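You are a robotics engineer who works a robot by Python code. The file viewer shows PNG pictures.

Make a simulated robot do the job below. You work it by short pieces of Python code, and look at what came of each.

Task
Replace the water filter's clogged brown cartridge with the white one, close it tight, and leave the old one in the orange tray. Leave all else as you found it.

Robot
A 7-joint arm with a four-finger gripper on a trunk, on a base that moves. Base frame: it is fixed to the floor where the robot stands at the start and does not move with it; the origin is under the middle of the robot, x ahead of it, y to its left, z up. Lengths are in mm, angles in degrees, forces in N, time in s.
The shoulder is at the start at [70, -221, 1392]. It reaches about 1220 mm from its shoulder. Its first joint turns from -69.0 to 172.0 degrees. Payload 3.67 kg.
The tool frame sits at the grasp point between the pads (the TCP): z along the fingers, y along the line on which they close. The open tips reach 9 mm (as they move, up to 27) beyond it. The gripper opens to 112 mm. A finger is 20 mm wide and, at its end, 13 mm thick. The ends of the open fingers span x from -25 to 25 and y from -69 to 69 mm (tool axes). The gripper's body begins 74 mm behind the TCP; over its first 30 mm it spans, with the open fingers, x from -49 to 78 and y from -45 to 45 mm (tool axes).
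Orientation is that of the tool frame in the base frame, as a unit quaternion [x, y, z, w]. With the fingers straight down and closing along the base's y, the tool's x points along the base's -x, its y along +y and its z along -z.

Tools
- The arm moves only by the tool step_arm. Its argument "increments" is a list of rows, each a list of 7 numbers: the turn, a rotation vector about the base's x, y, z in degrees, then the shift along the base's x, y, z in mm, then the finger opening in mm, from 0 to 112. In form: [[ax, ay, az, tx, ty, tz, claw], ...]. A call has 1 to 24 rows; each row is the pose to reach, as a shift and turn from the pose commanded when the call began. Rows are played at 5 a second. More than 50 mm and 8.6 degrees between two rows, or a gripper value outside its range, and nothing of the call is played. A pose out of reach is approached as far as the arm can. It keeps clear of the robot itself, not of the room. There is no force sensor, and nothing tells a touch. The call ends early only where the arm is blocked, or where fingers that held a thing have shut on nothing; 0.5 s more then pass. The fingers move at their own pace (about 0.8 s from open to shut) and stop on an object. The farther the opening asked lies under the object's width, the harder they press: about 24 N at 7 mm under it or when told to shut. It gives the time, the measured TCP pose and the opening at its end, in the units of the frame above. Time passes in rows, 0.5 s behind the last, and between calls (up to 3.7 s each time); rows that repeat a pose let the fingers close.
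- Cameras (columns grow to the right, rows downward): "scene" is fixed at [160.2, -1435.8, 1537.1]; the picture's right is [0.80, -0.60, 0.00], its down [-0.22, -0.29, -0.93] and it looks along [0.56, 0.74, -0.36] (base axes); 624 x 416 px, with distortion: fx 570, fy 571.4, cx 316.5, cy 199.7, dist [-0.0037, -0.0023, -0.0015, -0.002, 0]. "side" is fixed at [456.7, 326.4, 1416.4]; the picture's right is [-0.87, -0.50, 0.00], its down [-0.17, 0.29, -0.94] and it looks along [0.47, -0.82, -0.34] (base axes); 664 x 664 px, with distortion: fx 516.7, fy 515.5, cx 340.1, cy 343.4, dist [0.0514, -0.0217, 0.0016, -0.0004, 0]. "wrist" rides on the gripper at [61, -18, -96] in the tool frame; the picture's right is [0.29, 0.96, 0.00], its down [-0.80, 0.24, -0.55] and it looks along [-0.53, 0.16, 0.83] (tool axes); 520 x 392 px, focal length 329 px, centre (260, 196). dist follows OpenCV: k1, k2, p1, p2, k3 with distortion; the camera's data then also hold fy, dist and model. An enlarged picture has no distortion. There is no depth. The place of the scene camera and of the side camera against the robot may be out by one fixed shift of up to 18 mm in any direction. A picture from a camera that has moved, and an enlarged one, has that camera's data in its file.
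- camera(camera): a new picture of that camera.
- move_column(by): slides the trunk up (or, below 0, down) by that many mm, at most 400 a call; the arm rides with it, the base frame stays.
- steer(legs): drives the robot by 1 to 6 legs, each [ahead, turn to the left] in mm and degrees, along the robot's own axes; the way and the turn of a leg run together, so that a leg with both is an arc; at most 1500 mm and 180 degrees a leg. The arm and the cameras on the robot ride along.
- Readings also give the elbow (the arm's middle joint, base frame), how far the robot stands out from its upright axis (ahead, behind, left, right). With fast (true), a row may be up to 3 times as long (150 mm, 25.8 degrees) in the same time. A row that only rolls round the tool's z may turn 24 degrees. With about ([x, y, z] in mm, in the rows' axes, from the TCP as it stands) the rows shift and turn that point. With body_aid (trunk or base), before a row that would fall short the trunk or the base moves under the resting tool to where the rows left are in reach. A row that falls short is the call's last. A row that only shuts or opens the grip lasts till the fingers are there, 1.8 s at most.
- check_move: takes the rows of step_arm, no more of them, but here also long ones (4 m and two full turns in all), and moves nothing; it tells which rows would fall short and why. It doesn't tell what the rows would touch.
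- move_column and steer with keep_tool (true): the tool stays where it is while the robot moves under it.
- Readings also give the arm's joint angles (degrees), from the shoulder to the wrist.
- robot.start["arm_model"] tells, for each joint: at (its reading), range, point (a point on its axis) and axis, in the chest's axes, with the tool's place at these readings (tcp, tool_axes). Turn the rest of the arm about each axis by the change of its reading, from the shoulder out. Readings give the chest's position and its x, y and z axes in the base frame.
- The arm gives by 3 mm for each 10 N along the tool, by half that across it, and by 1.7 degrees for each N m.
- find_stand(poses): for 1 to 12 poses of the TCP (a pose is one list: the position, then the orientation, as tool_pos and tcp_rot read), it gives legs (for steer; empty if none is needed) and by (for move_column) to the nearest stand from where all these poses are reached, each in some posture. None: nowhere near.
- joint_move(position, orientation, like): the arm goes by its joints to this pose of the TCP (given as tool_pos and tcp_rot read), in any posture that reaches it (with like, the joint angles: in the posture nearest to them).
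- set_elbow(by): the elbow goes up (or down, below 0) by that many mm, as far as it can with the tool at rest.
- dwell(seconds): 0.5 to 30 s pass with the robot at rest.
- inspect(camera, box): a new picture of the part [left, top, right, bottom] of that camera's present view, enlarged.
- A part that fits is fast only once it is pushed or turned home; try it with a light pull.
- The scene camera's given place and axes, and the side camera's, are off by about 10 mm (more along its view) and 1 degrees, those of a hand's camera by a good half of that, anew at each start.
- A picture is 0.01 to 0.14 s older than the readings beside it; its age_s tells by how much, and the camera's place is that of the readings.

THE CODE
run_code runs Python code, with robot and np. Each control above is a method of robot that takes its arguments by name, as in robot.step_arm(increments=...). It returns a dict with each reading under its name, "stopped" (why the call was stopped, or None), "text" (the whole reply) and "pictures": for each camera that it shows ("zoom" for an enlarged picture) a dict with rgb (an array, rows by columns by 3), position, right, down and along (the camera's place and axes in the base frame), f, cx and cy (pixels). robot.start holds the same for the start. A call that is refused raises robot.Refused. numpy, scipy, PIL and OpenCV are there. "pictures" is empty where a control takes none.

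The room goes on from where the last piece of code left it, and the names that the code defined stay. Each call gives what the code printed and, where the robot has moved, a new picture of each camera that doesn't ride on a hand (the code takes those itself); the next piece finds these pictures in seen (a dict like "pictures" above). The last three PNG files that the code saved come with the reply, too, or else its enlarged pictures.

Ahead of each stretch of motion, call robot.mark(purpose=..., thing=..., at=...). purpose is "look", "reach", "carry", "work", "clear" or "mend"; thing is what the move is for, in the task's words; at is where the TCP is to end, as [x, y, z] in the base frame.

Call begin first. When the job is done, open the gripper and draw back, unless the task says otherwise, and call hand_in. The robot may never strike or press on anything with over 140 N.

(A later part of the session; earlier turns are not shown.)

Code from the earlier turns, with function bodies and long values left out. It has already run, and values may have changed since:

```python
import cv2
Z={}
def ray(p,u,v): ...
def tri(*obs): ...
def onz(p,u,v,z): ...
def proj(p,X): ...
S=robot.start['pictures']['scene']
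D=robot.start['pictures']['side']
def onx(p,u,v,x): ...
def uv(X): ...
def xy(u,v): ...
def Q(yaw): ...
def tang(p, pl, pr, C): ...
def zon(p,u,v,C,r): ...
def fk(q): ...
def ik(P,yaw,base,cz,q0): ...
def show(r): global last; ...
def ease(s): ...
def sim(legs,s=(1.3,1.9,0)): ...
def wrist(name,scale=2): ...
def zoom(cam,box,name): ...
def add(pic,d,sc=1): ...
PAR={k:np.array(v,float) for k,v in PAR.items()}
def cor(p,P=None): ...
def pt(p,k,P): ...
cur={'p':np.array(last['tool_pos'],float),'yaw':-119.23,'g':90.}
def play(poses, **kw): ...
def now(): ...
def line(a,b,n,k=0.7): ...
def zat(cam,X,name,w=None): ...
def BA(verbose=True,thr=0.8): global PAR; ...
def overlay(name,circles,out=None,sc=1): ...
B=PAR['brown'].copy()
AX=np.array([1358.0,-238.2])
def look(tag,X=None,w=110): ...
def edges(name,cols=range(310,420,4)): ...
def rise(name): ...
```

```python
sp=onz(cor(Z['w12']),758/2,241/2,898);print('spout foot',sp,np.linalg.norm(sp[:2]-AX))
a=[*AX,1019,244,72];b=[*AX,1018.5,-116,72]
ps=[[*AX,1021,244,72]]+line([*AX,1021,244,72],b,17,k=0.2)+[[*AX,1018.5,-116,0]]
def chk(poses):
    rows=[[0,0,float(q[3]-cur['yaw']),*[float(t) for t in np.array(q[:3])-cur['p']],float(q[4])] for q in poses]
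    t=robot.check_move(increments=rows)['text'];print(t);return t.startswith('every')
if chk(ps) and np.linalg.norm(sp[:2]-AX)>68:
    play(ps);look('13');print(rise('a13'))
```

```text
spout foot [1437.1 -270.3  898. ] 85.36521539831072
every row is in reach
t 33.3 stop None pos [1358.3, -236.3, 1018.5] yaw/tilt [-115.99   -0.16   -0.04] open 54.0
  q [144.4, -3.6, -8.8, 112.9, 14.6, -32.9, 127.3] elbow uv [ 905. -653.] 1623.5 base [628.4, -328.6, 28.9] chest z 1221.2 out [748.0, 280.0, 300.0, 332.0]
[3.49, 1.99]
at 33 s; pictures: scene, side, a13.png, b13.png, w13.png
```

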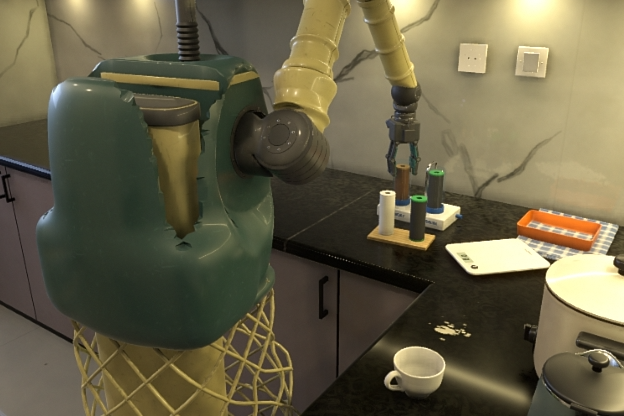

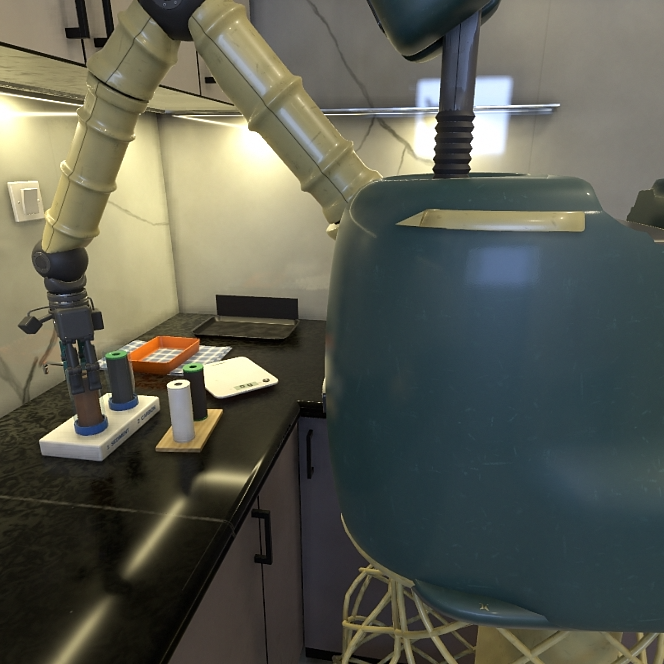

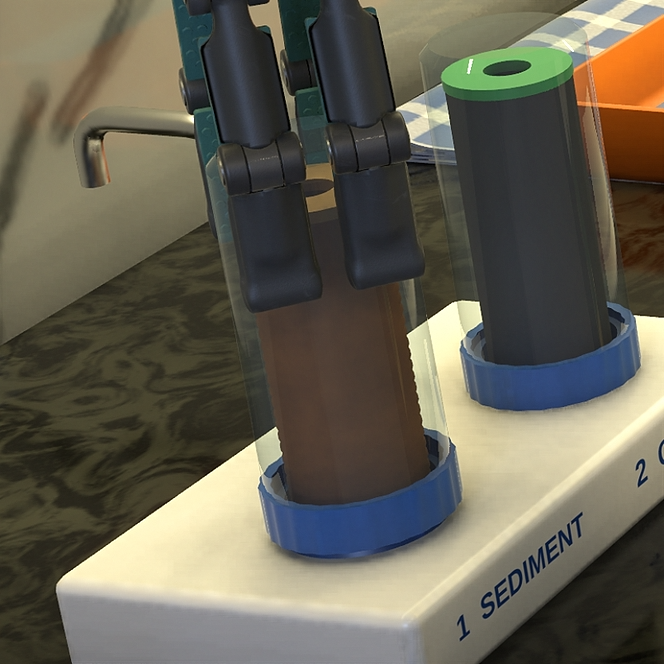

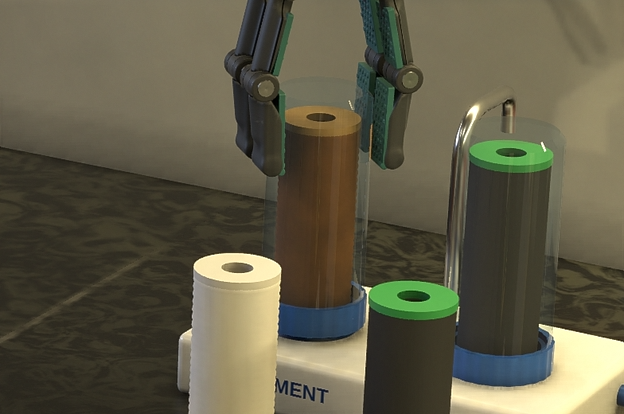

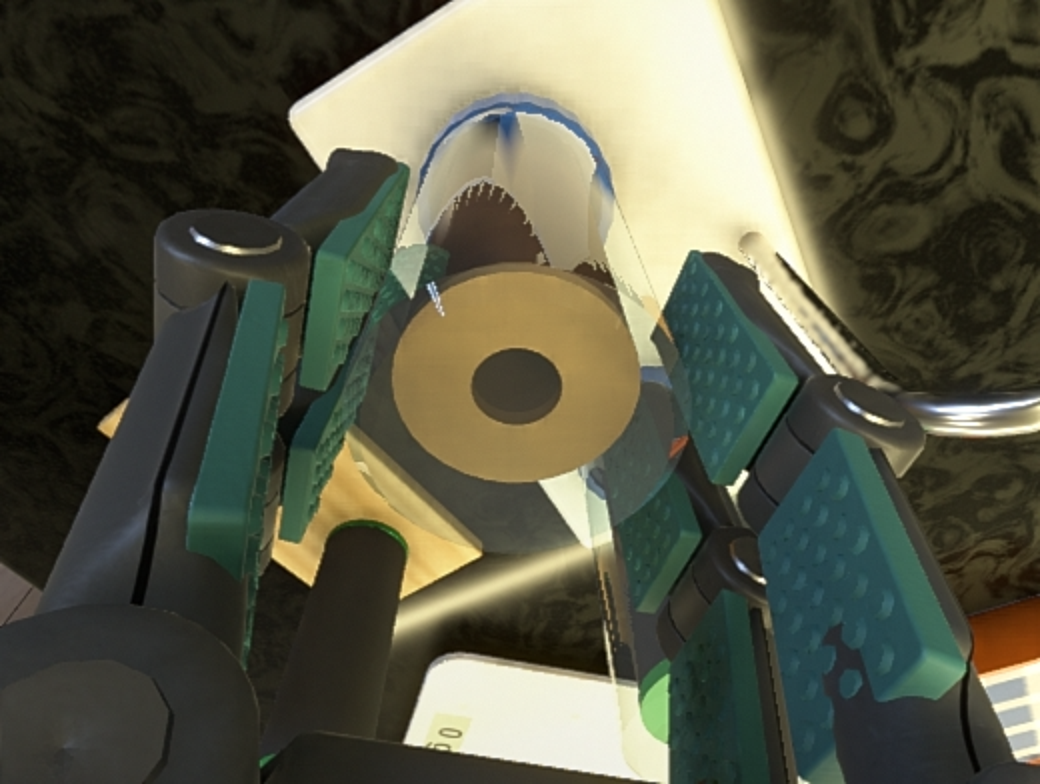

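```python
tot=410
for d in (150,110,100):
    tot+=d
    play(line(now(),[*AX,1018.5+(tot-410)/120+2.6,cur['yaw']+d,0],int(np.ceil(d/20)),k=0.3))
    zat('side',[AX[0],AX[1],965],'a14');h=rise('a14')[0];print(tot,h,tot/120)
    if abs(h-tot/120)>0.7 or last['stopped']: break
look('14')
```

```text
t 35.3 stop None pos [1359.1, -237.4, 1021.6] yaw/tilt [33.97 -0.24 -0.41] open 53.7
  q [143.6, 24.2, 12.7, 112.9, -44.0, -41.4, 26.8] elbow uv [ 921. -883.] 1586.0 base [628.4, -328.6, 28.9] chest z 1221.4 out [752.0, 280.0, 300.0, 514.0]
560 4.74 4.666666666666667
t 36.9 stop None pos [1358.6, -238.1, 1020.8] yaw/tilt [144.     0.11   0.4 ] open 53.7
  q [135.8, 41.4, 30.7, 113.0, -65.1, -57.1, -68.7] elbow uv [  932. -1008.] 1492.4 base [628.4, -328.6, 28.9] chest z 1222.8 out [750.0, 280.0, 300.0, 651.0]
670 5.72 5.583333333333333
t 38.3 stop None pos [1358.9, -237.8, 1022.3] yaw/tilt [-115.99    0.16    0.04] open 53.7
  q [128.3, 48.3, 42.7, 112.7, -72.1, -66.4, -164.9] elbow uv [  940. -1051.] 1427.8 base [628.4, -328.6, 28.9] chest z 1222.6 out [749.0, 280.0, 300.0, 693.0]
770 6.63 6.416666666666667
at 38 s; pictures: scene, side, a14.png, b14.png, w14.png
```

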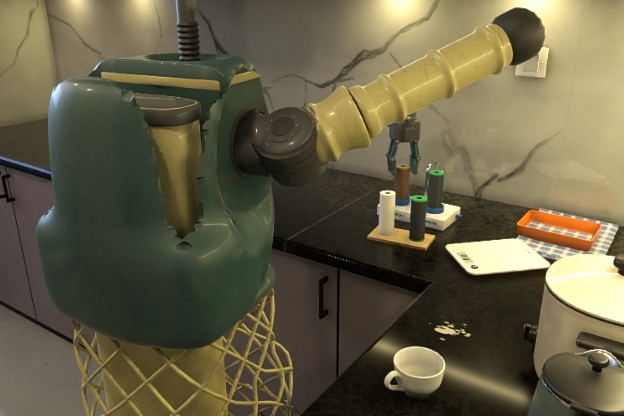

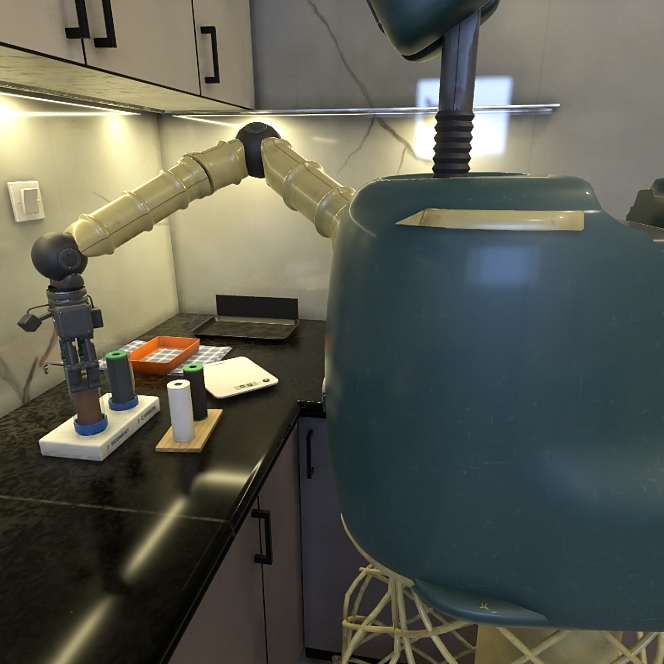

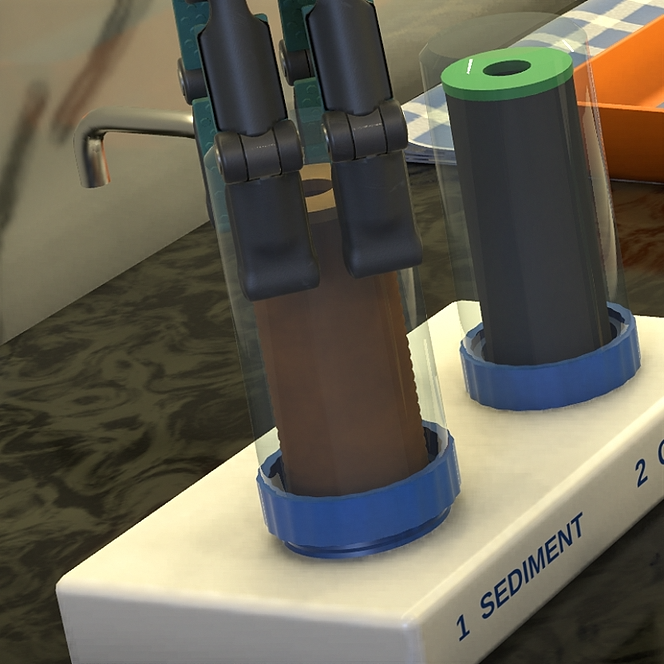

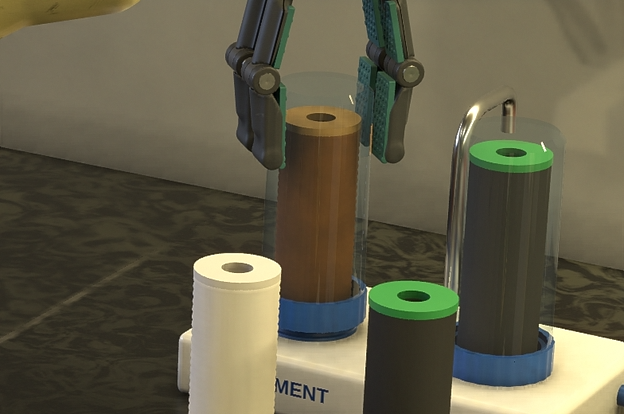

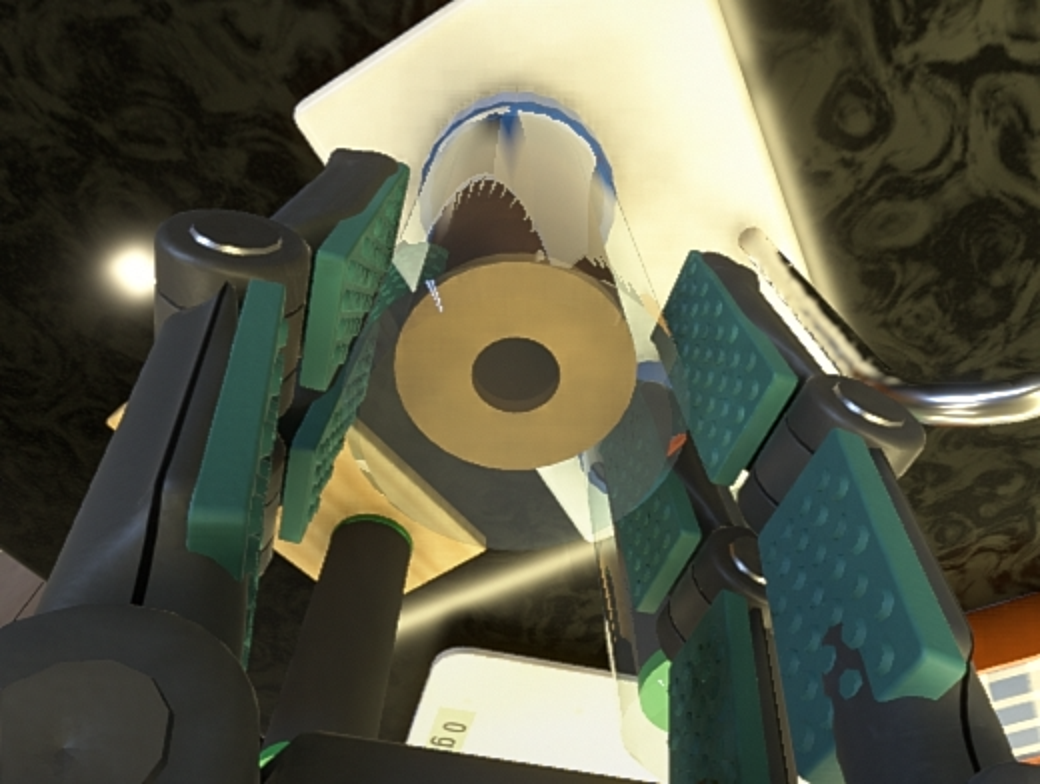

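```python
z=cur['p'][2]
ps=[[*AX,z,244,72]]+line([*AX,z,244,72],[*AX,1021.5,-116,72],17,k=0.2)+[[*AX,1021.5,-116,0]]
play(ps);zat('side',[AX[0],AX[1],965],'a15');h=rise('a15')[0];print(h)
if abs(h-6.55)<0.5:
  for d in (150,110,100):
    tot+=d
    play(line(now(),[*AX,1021.5+(tot-770)/120+2.8,cur['yaw']+d,0],int(np.ceil(d/20)),k=0.3))
    zat('side',[AX[0],AX[1],965],'a15');h=rise('a15')[0];print(tot,h,tot/117)
    if abs(h-tot/117)>0.7 or last['stopped']: break
look('15')
```

```text
t 43.5 stop None pos [1359.5, -237.2, 1021.0] yaw/tilt [-116.24    0.     -0.  ] open 53.7
  q [144.7, -2.9, -8.3, 112.7, 13.2, -33.2, 128.9] elbow uv [ 906. -659.] 1622.0 base [628.4, -328.6, 28.9] chest z 1221.0 out [749.0, 280.0, 300.0, 332.0]
6.61
t 45.5 stop None pos [1358.6, -238.4, 1022.4] yaw/tilt [34.08 -0.32 -0.26] open 53.7
  q [143.7, 25.3, 13.6, 113.0, -45.5, -42.4, 27.9] elbow uv [ 918. -892.] 1580.6 base [628.4, -328.6, 28.9] chest z 1220.9 out [752.0, 280.0, 300.0, 525.0]
920 8.19 7.863247863247863
t 47.1 stop None pos [1359.0, -238.8, 1022.5] yaw/tilt [144.11   0.15   0.29] open 53.7
  q [135.5, 41.9, 31.4, 112.9, -65.3, -57.8, -68.7] elbow uv [  932. -1014.] 1486.9 base [628.4, -328.6, 28.9] chest z 1223.2 out [750.0, 280.0, 300.0, 654.0]
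1030 8.88 8.803418803418804
t 49.0 stop None pos [1356.5, -237.5, 1026.1] yaw/tilt [-115.99    0.16    0.04] open 53.7
  q [128.6, 48.5, 43.0, 112.9, -72.1, -66.8, -164.8] elbow uv [  937. -1054.] 1426.4 base [628.4, -328.6, 28.9] chest z 1221.1 out [747.0, 280.0, 300.0, 694.0]
1130 11.49 9.658119658119658
at 49 s; pictures: scene, side, a15.png, b15.png, w15.png
```

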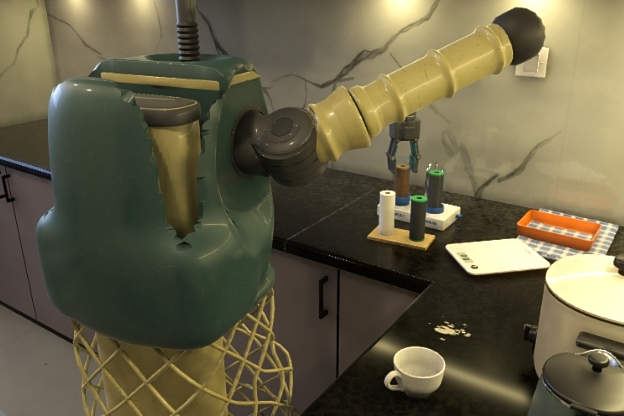

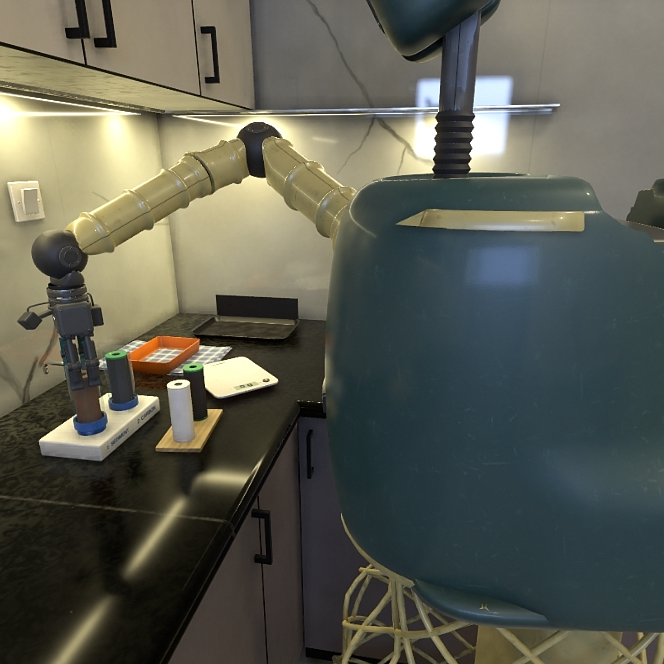

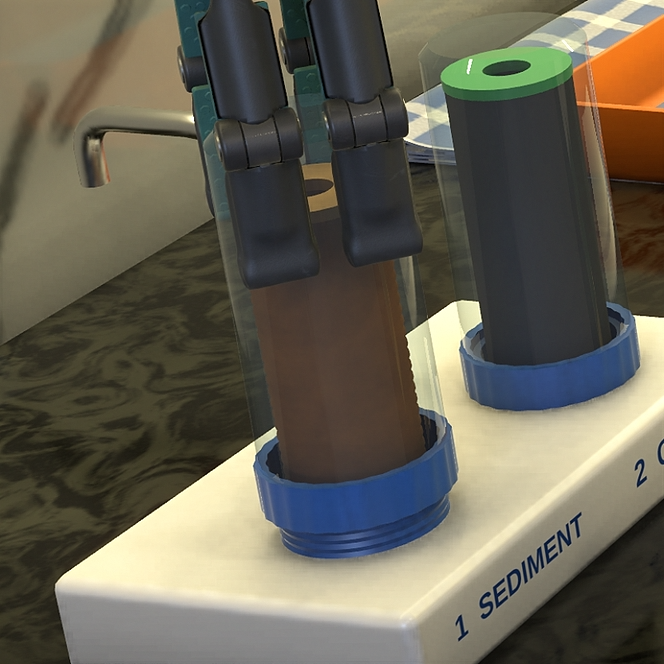

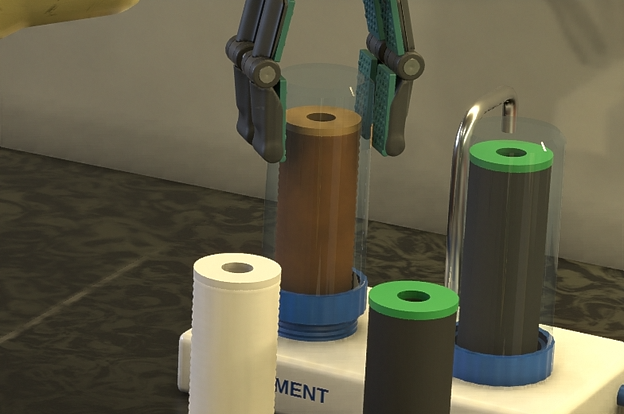

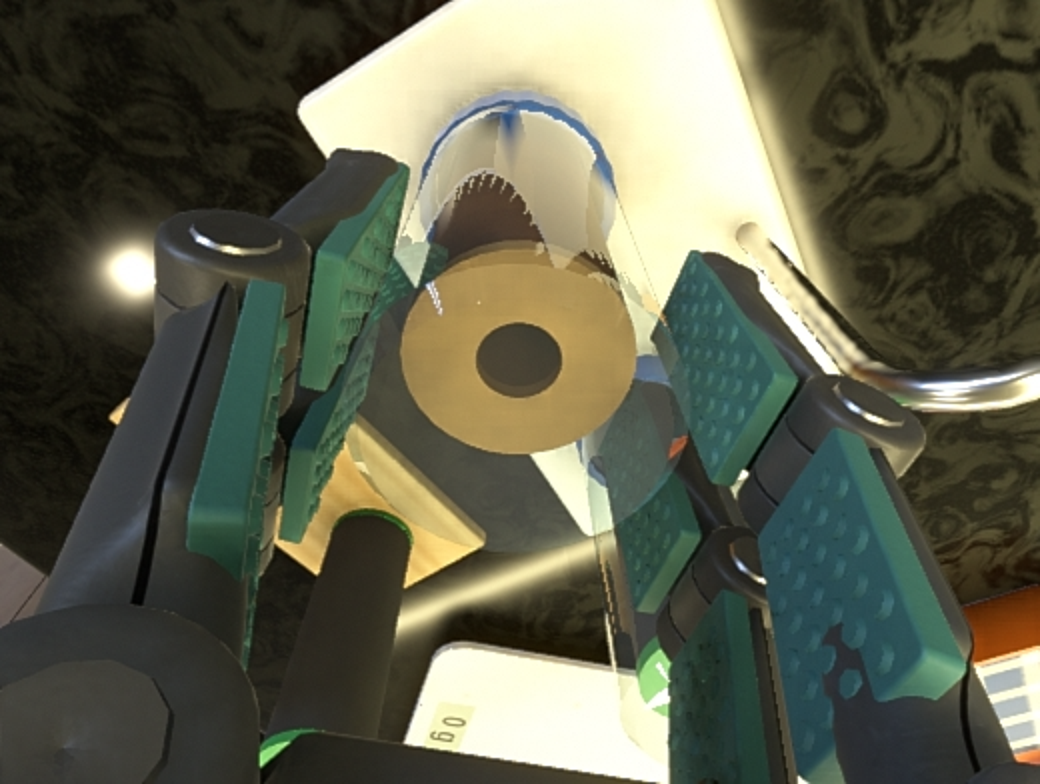

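```python
Dc=cor(dict(D,cam='side'));Sc=cor(dict(S,cam='scene'))
print('seam',uv(onz(Dc,0,497,860.5)),uv(onz(Dc,225,521,860.5)),'board',uv(PAR['bd1']),uv(PAR['bd4']),'brown',uv(AX))
print('base bottom corner',tri((cor(Z['a0']),245,501),(cor(Z['b0']),158,252)),tri((cor(Z['a0']),419,346),(cor(Z['b0']),395,308)),'board bottom',tri((cor(Z['a0']),543,477),(cor(Z['b0']),122,338)))
HP=xy(1035,-585)
robot.mark(purpose='carry',thing="water filter's housing: set it on the counter",at=[HP[0],HP[1],978])
play(line(now(),[*AX,1152,240,0],8))
look('16',[AX[0],AX[1],990],130)
```

```text
seam [1249. -509.] [ 846. -511.] board [ 971. -695.] [1061. -685.] brown [1195. -688.]
base bottom corner (array([1292.4, -205.7,  862.8]), [0.2, 0.2]) (array([1364.1, -409.6,  863.1]), [0.1, 0.1]) board bottom (array([1151.6, -321.3,  862.2]), [0.4, 0.4])
t 51.0 stop None pos [1357.6, -238.4, 1151.7] yaw/tilt [-120.      0.17    0.3 ] open 53.7
  q [137.3, 48.7, 46.0, 110.3, -63.5, -76.1, -164.6] elbow uv [  902. -1058.] 1468.8 base [628.4, -328.6, 28.9] chest z 1221.2 out [747.0, 280.0, 300.0, 693.0]
at 51 s; pictures: scene, side, a16.png, b16.png, w16.png
```

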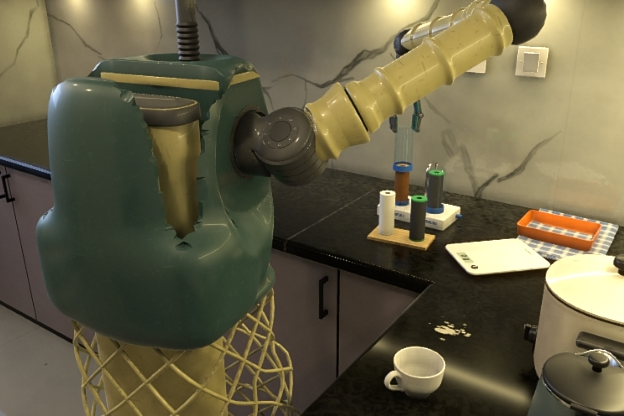

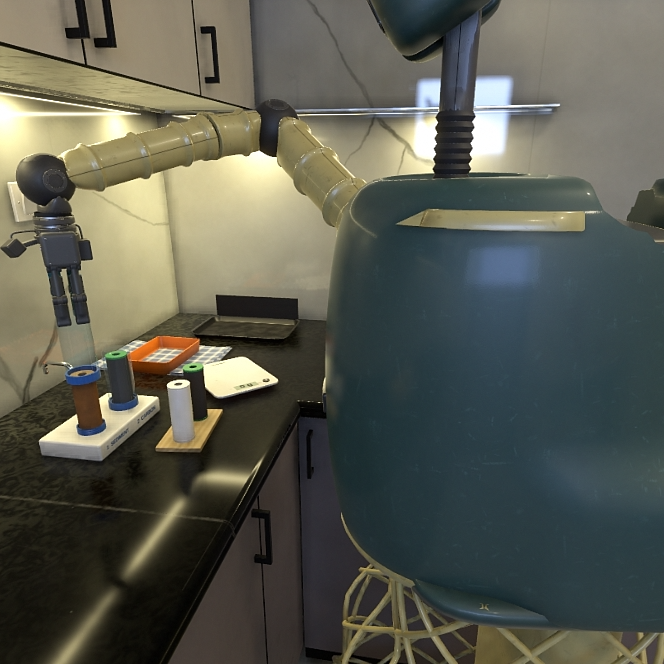

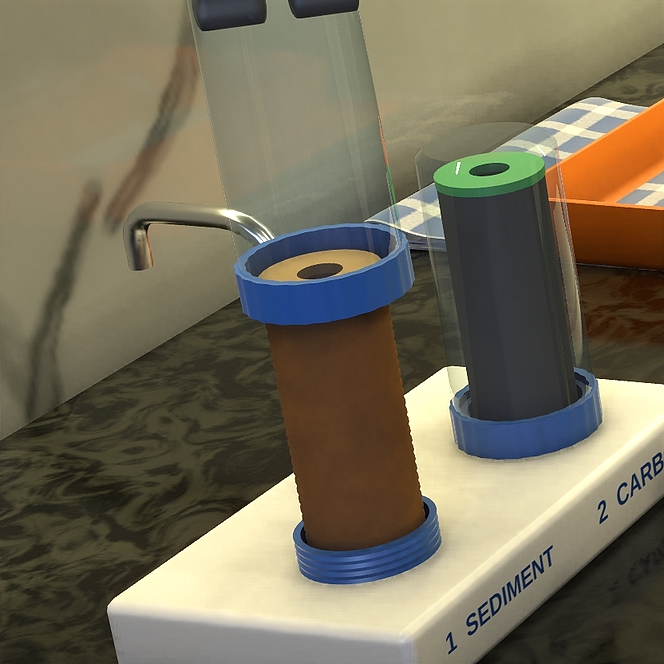

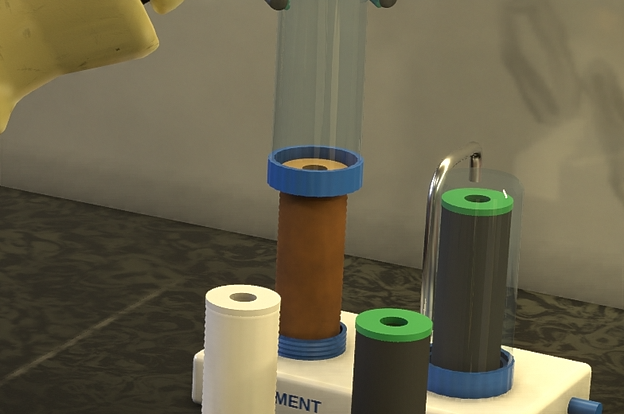

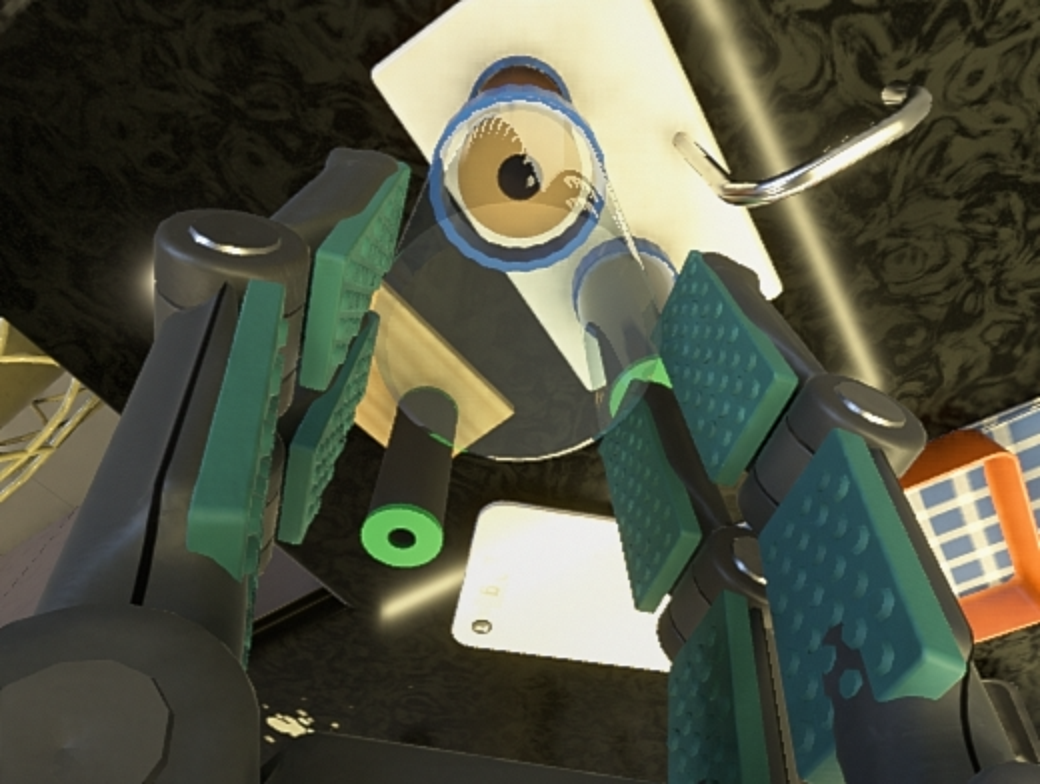

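```python
cs=[(B[0],B[1],B[2],7.5),(B[0],B[1],898,27),(B[0],B[1],1034,30.5),(B[0],B[1],1050,30.5)]
overlay('a16',cs);overlay('b16',cs,sc=2);overlay('w16',cs,sc=2)
print(tri((cor(Z['a16']),320,271),(cor(Z['b16']),315,168),(cor(Z['w16']),518/2,177/2)))
print(proj(cor(Z['a16']),[1358,-238,1152-25]),proj(cor(Z['b16']),[1358,-238,1152-25]))
```

```text
(array([1358. , -238.8, 1017.3]), [0.7, 0.4, 0.6])
[269.82181108  -6.43429075] [321.73394656  -2.28043387]
at 51 s; pictures: a16_o.png, b16_o.png, w16_o.png
```

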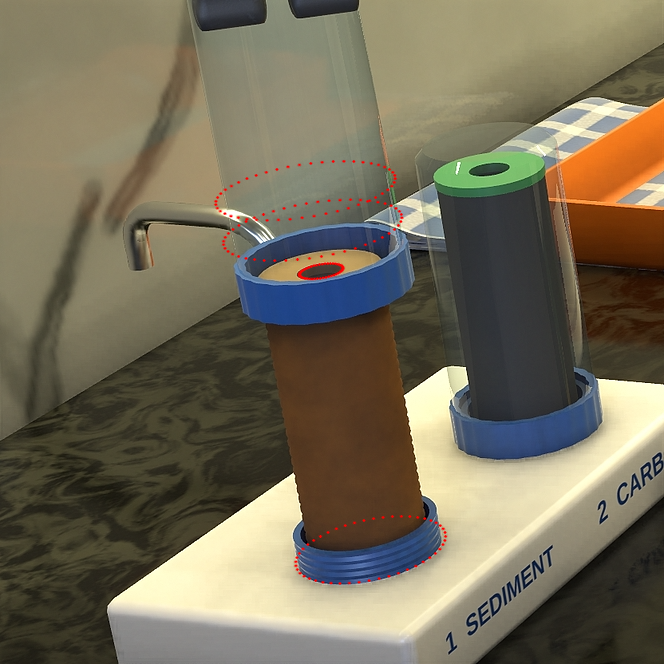

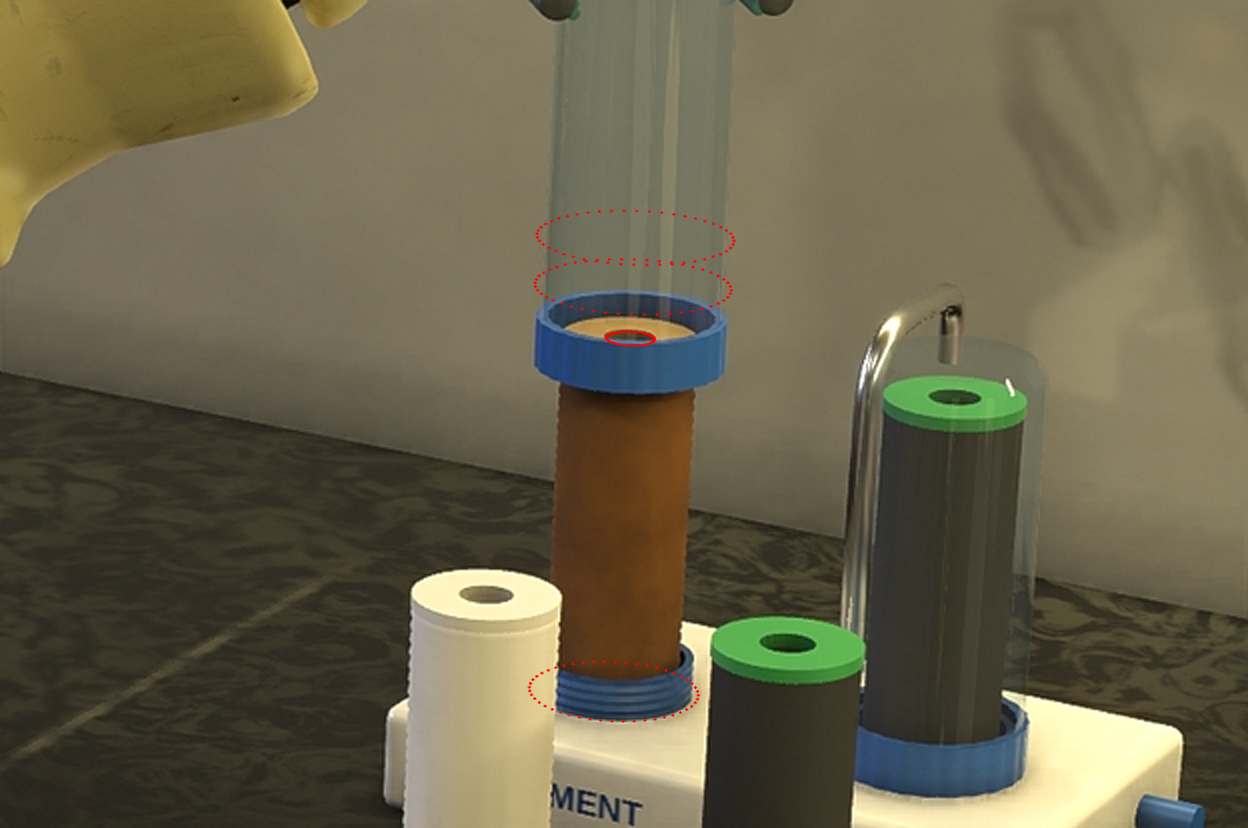

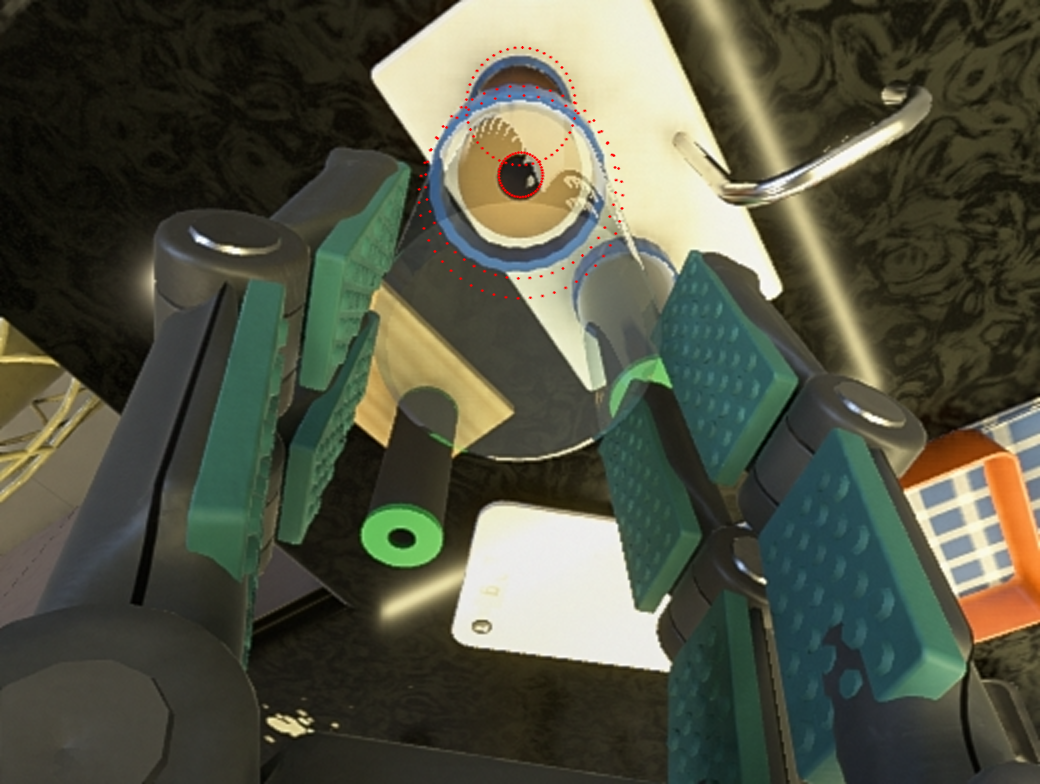

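```python
look('17',[AX[0],AX[1],1085],110)
p=zat('side',[AX[0],AX[1],965],'a17b')
def shift(n1,n2,box):
    g=[cv2.cvtColor(Z[n]['rgb'],cv2.COLOR_RGB2GRAY).astype(np.float32)[box[1]:box[3],box[0]:box[2]] for n in (n1,n2)]
    return np.round(cv2.phaseCorrelate(g[0],g[1],cv2.createHanningWindow(g[0].shape[::-1],cv2.CV_32F))[0],2)
for n in ('a10','a11','a12','a13','a14','a15','a17b'):
    print(n,shift('a9',n,[440,500,600,660]),shift('a9',n,[40,540,160,660]),shift('a9',n,[470,30,600,130]),shift('a9',n,[590,20,664,190]))
cs=[(B[0],B[1],1007,30.5),(B[0],B[1],1138,25.5)]
overlay('a17',cs);overlay('b17',cs,sc=2);overlay('w17',cs,sc=2);
```

```text
a10 [0.02 0.02] [-0.08  0.01] [ 0.5  -0.02] [ 0.47 -0.02]
a11 [ 0.01 -0.02] [-0.11  0.08] [ 0.51 -0.03] [ 0.41 -0.07]
a12 [ 0.02 -0.02] [-0.1   0.08] [ 0.48 -0.03] [ 0.44 -0.1 ]
a13 [-0.01  0.02] [-0.03  0.18] [0.44 0.  ] [ 0.47 -0.07]
a14 [-0.13  0.  ] [-0.61  0.2 ] [0.33 0.  ] [0.47 0.01]
a15 [-1.19  0.08] [-1.36  0.08] [-0.1   0.02] [ 0.24 -0.05]
a17b [-1.16  0.09] [-1.35  0.04] [-0.11 -0.01] [ 0.28 -0.  ]
at 51 s; pictures: a17_o.png, b17_o.png, w17_o.png
```

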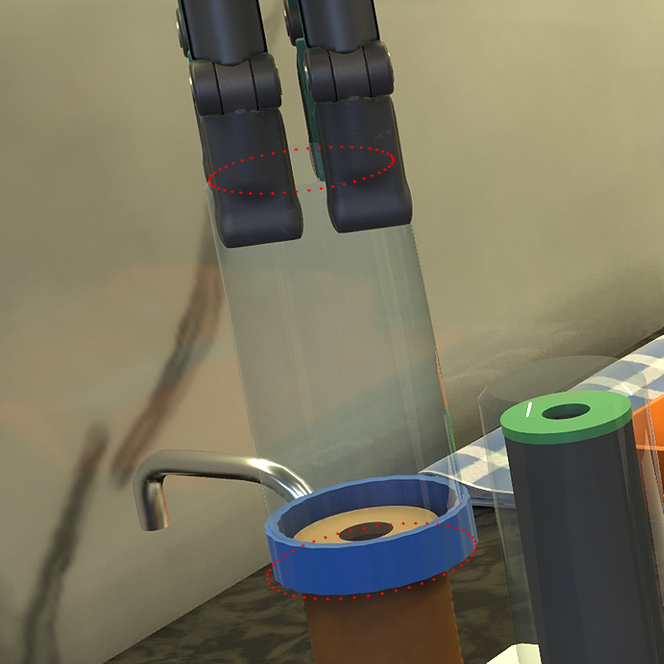

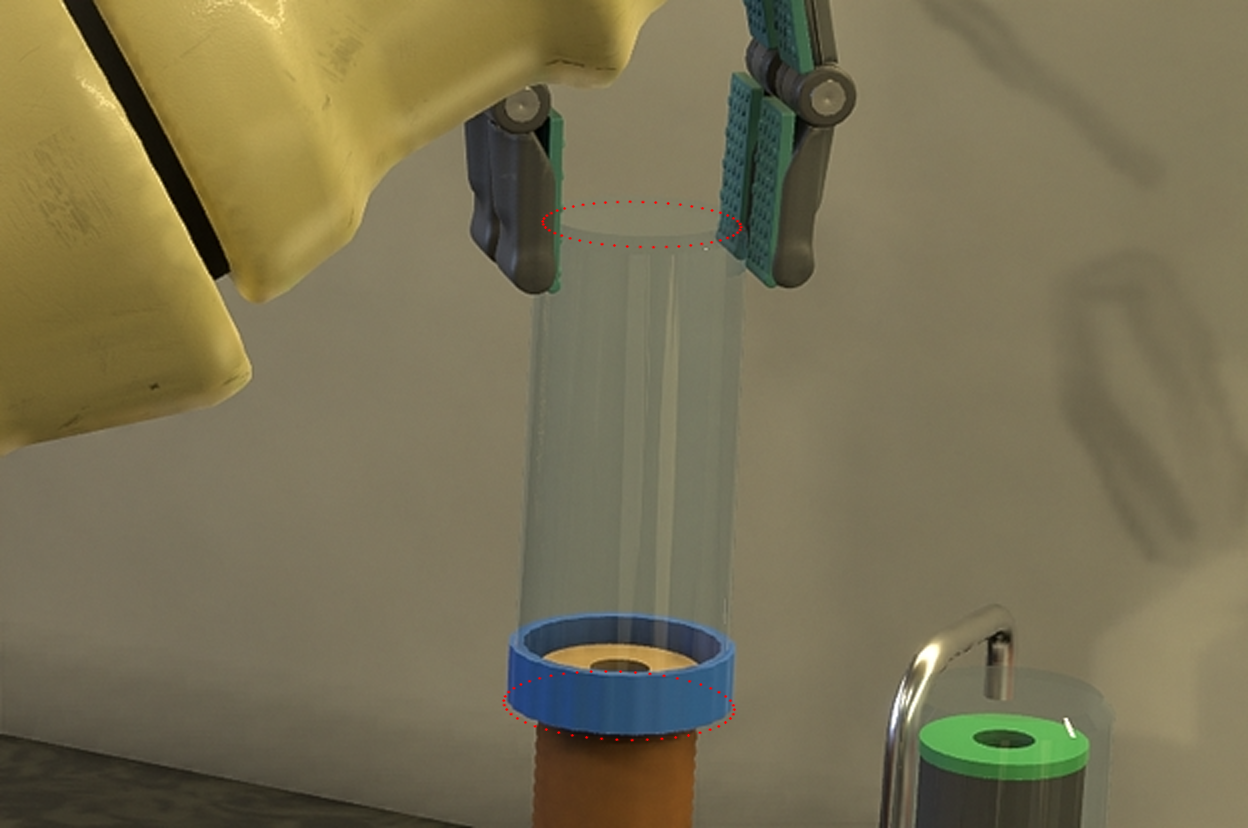

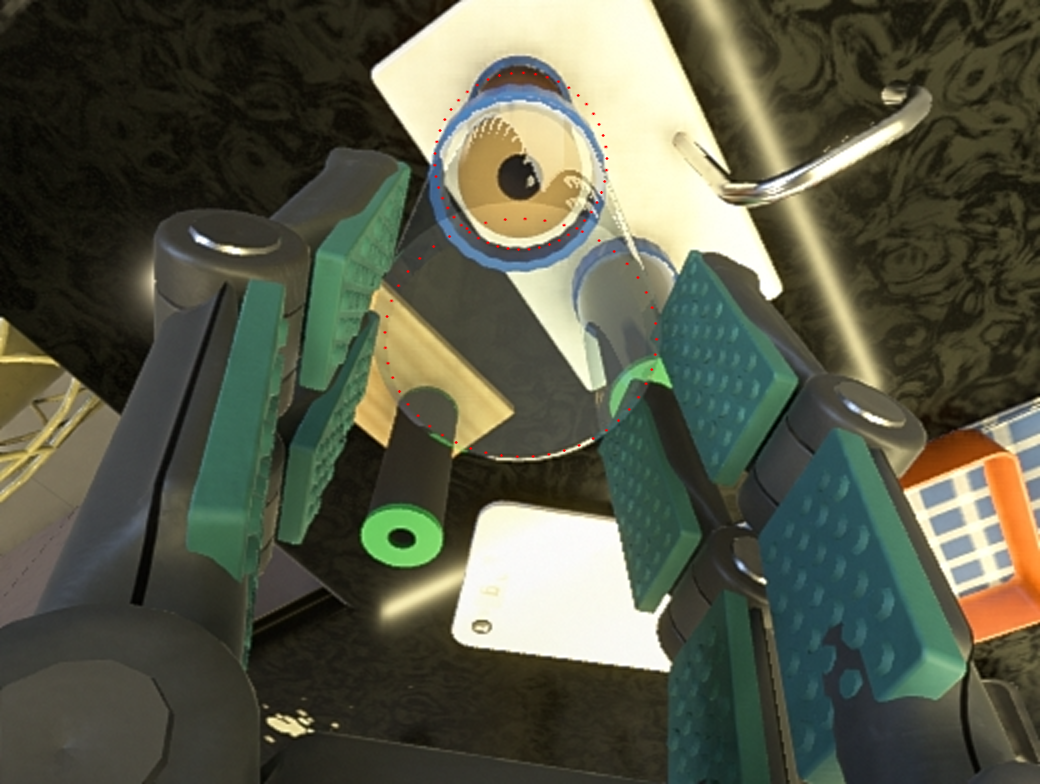

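```python
robot.mark(purpose='carry',thing="water filter's housing: set it on the counter",at=[HP[0],HP[1],1005])
play(line(now(),[*AX,1176,240,0],4))
look('18',[AX[0],AX[1],1085],110)
```

```text
t 52.2 stop None pos [1358.7, -236.3, 1175.4] yaw/tilt [-120.      0.17    0.3 ] open 53.7
  q [138.3, 48.5, 47.2, 109.3, -62.2, -78.1, -165.1] elbow uv [  896. -1057.] 1475.5 base [628.4, -328.6, 28.9] chest z 1221.4 out [748.0, 280.0, 300.0, 692.0]
at 52 s; pictures: scene, side, a18.png, b18.png, w18.png
```

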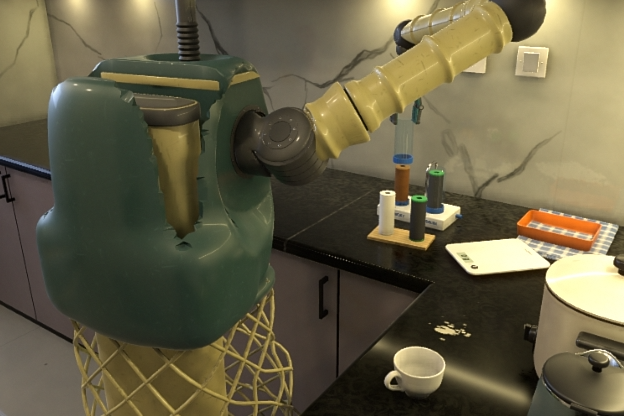

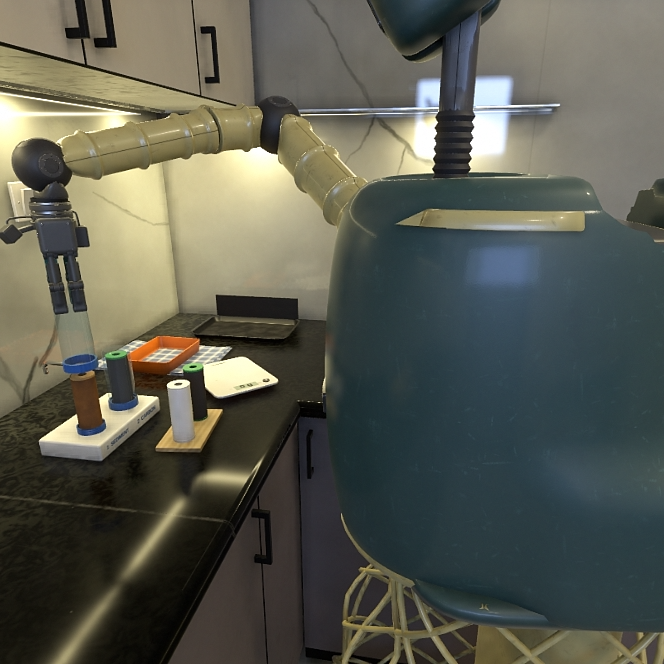

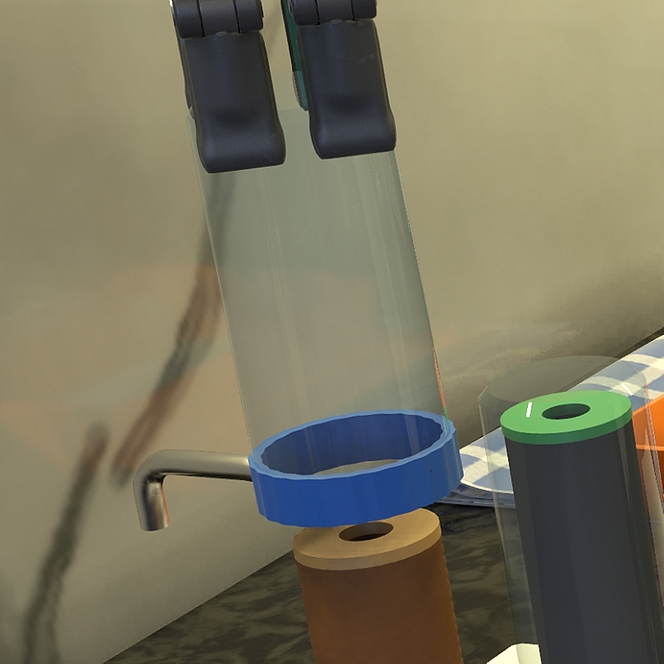

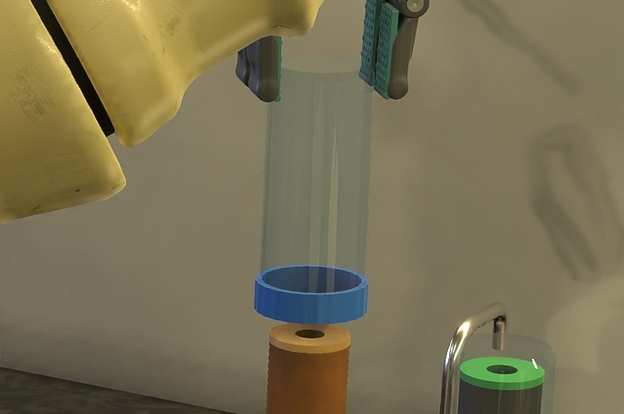

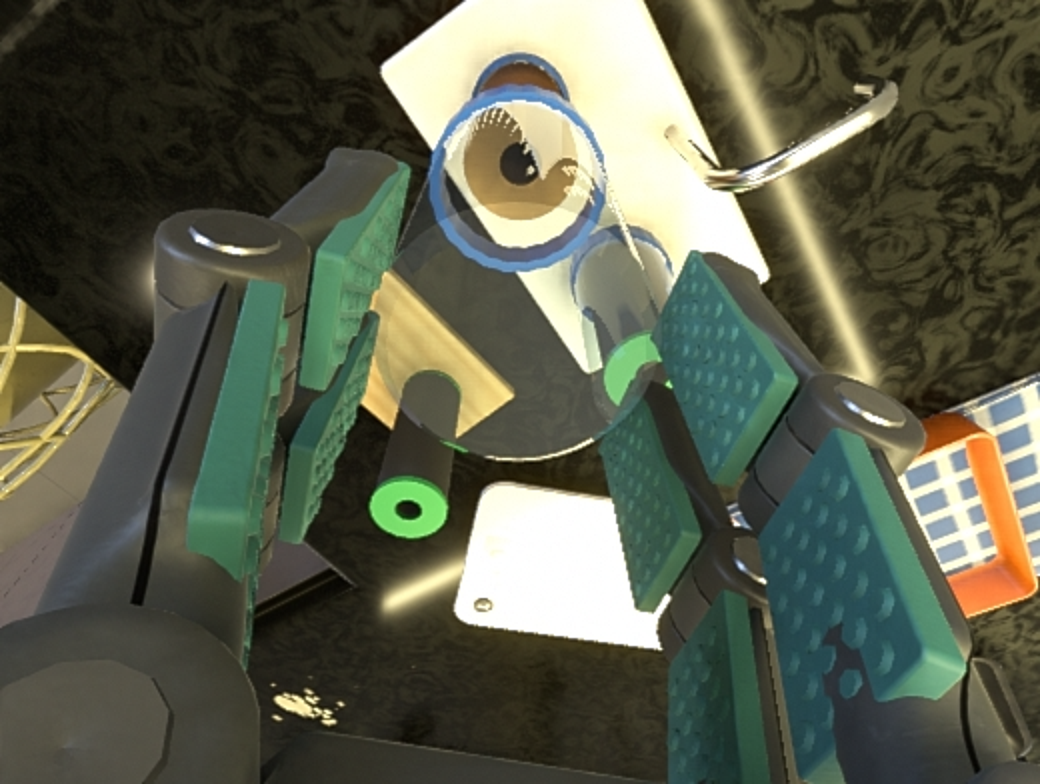

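```python
from math import comb
def curve(ctrl,n,yaw=None,g=None,k=0.85,yr=(0,1),gr=(0,1),start=None):
    s0=now() if start is None else np.array(start,float)
    C=np.array([s0[:3]]+[list(c) for c in ctrl],float);m=len(C)-1;t=np.linspace(0,1,400)
    P=sum(comb(m,i)*((1-t)**(m-i)*t**i)[:,None]*C[i] for i in range(m+1))
    L=np.r_[0,np.cumsum(np.linalg.norm(np.diff(P,axis=0),axis=1))];L/=L[-1];out=[]
    yaw=s0[3] if yaw is None else yaw;g=s0[4] if g is None else g
    for i in range(1,n+1):
        s=(1-k)*i/n+k*ease(i/n);f=lambda r_:float(np.clip((s-r_[0])/(r_[1]-r_[0]),0,1))
        out.append(np.r_[[np.interp(s,L,P[:,j]) for j in range(3)],s0[3]+(yaw-s0[3])*f(yr),s0[4]+(g-s0[4])*f(gr)])
    return out
ps=curve([[*HP,1186],[*HP,1100],[*HP,1005.5]],15,yaw=240)
if chk(ps):
    play(ps);look('19',[HP[0],HP[1],930],120)
```

```text
every row is in reach
t 55.5 stop None pos [1172.5, -196.3, 1006.7] yaw/tilt [-120.      0.21    0.14] open 53.7
  q [131.2, 40.1, 43.1, 132.0, -76.1, -57.9, -136.2] elbow uv [ 953. -990.] 1474.7 base [628.4, -328.6, 28.9] chest z 1222.0 out [605.0, 280.0, 300.0, 633.0]
at 56 s; pictures: scene, side, a19.png, b19.png, w19.png
```

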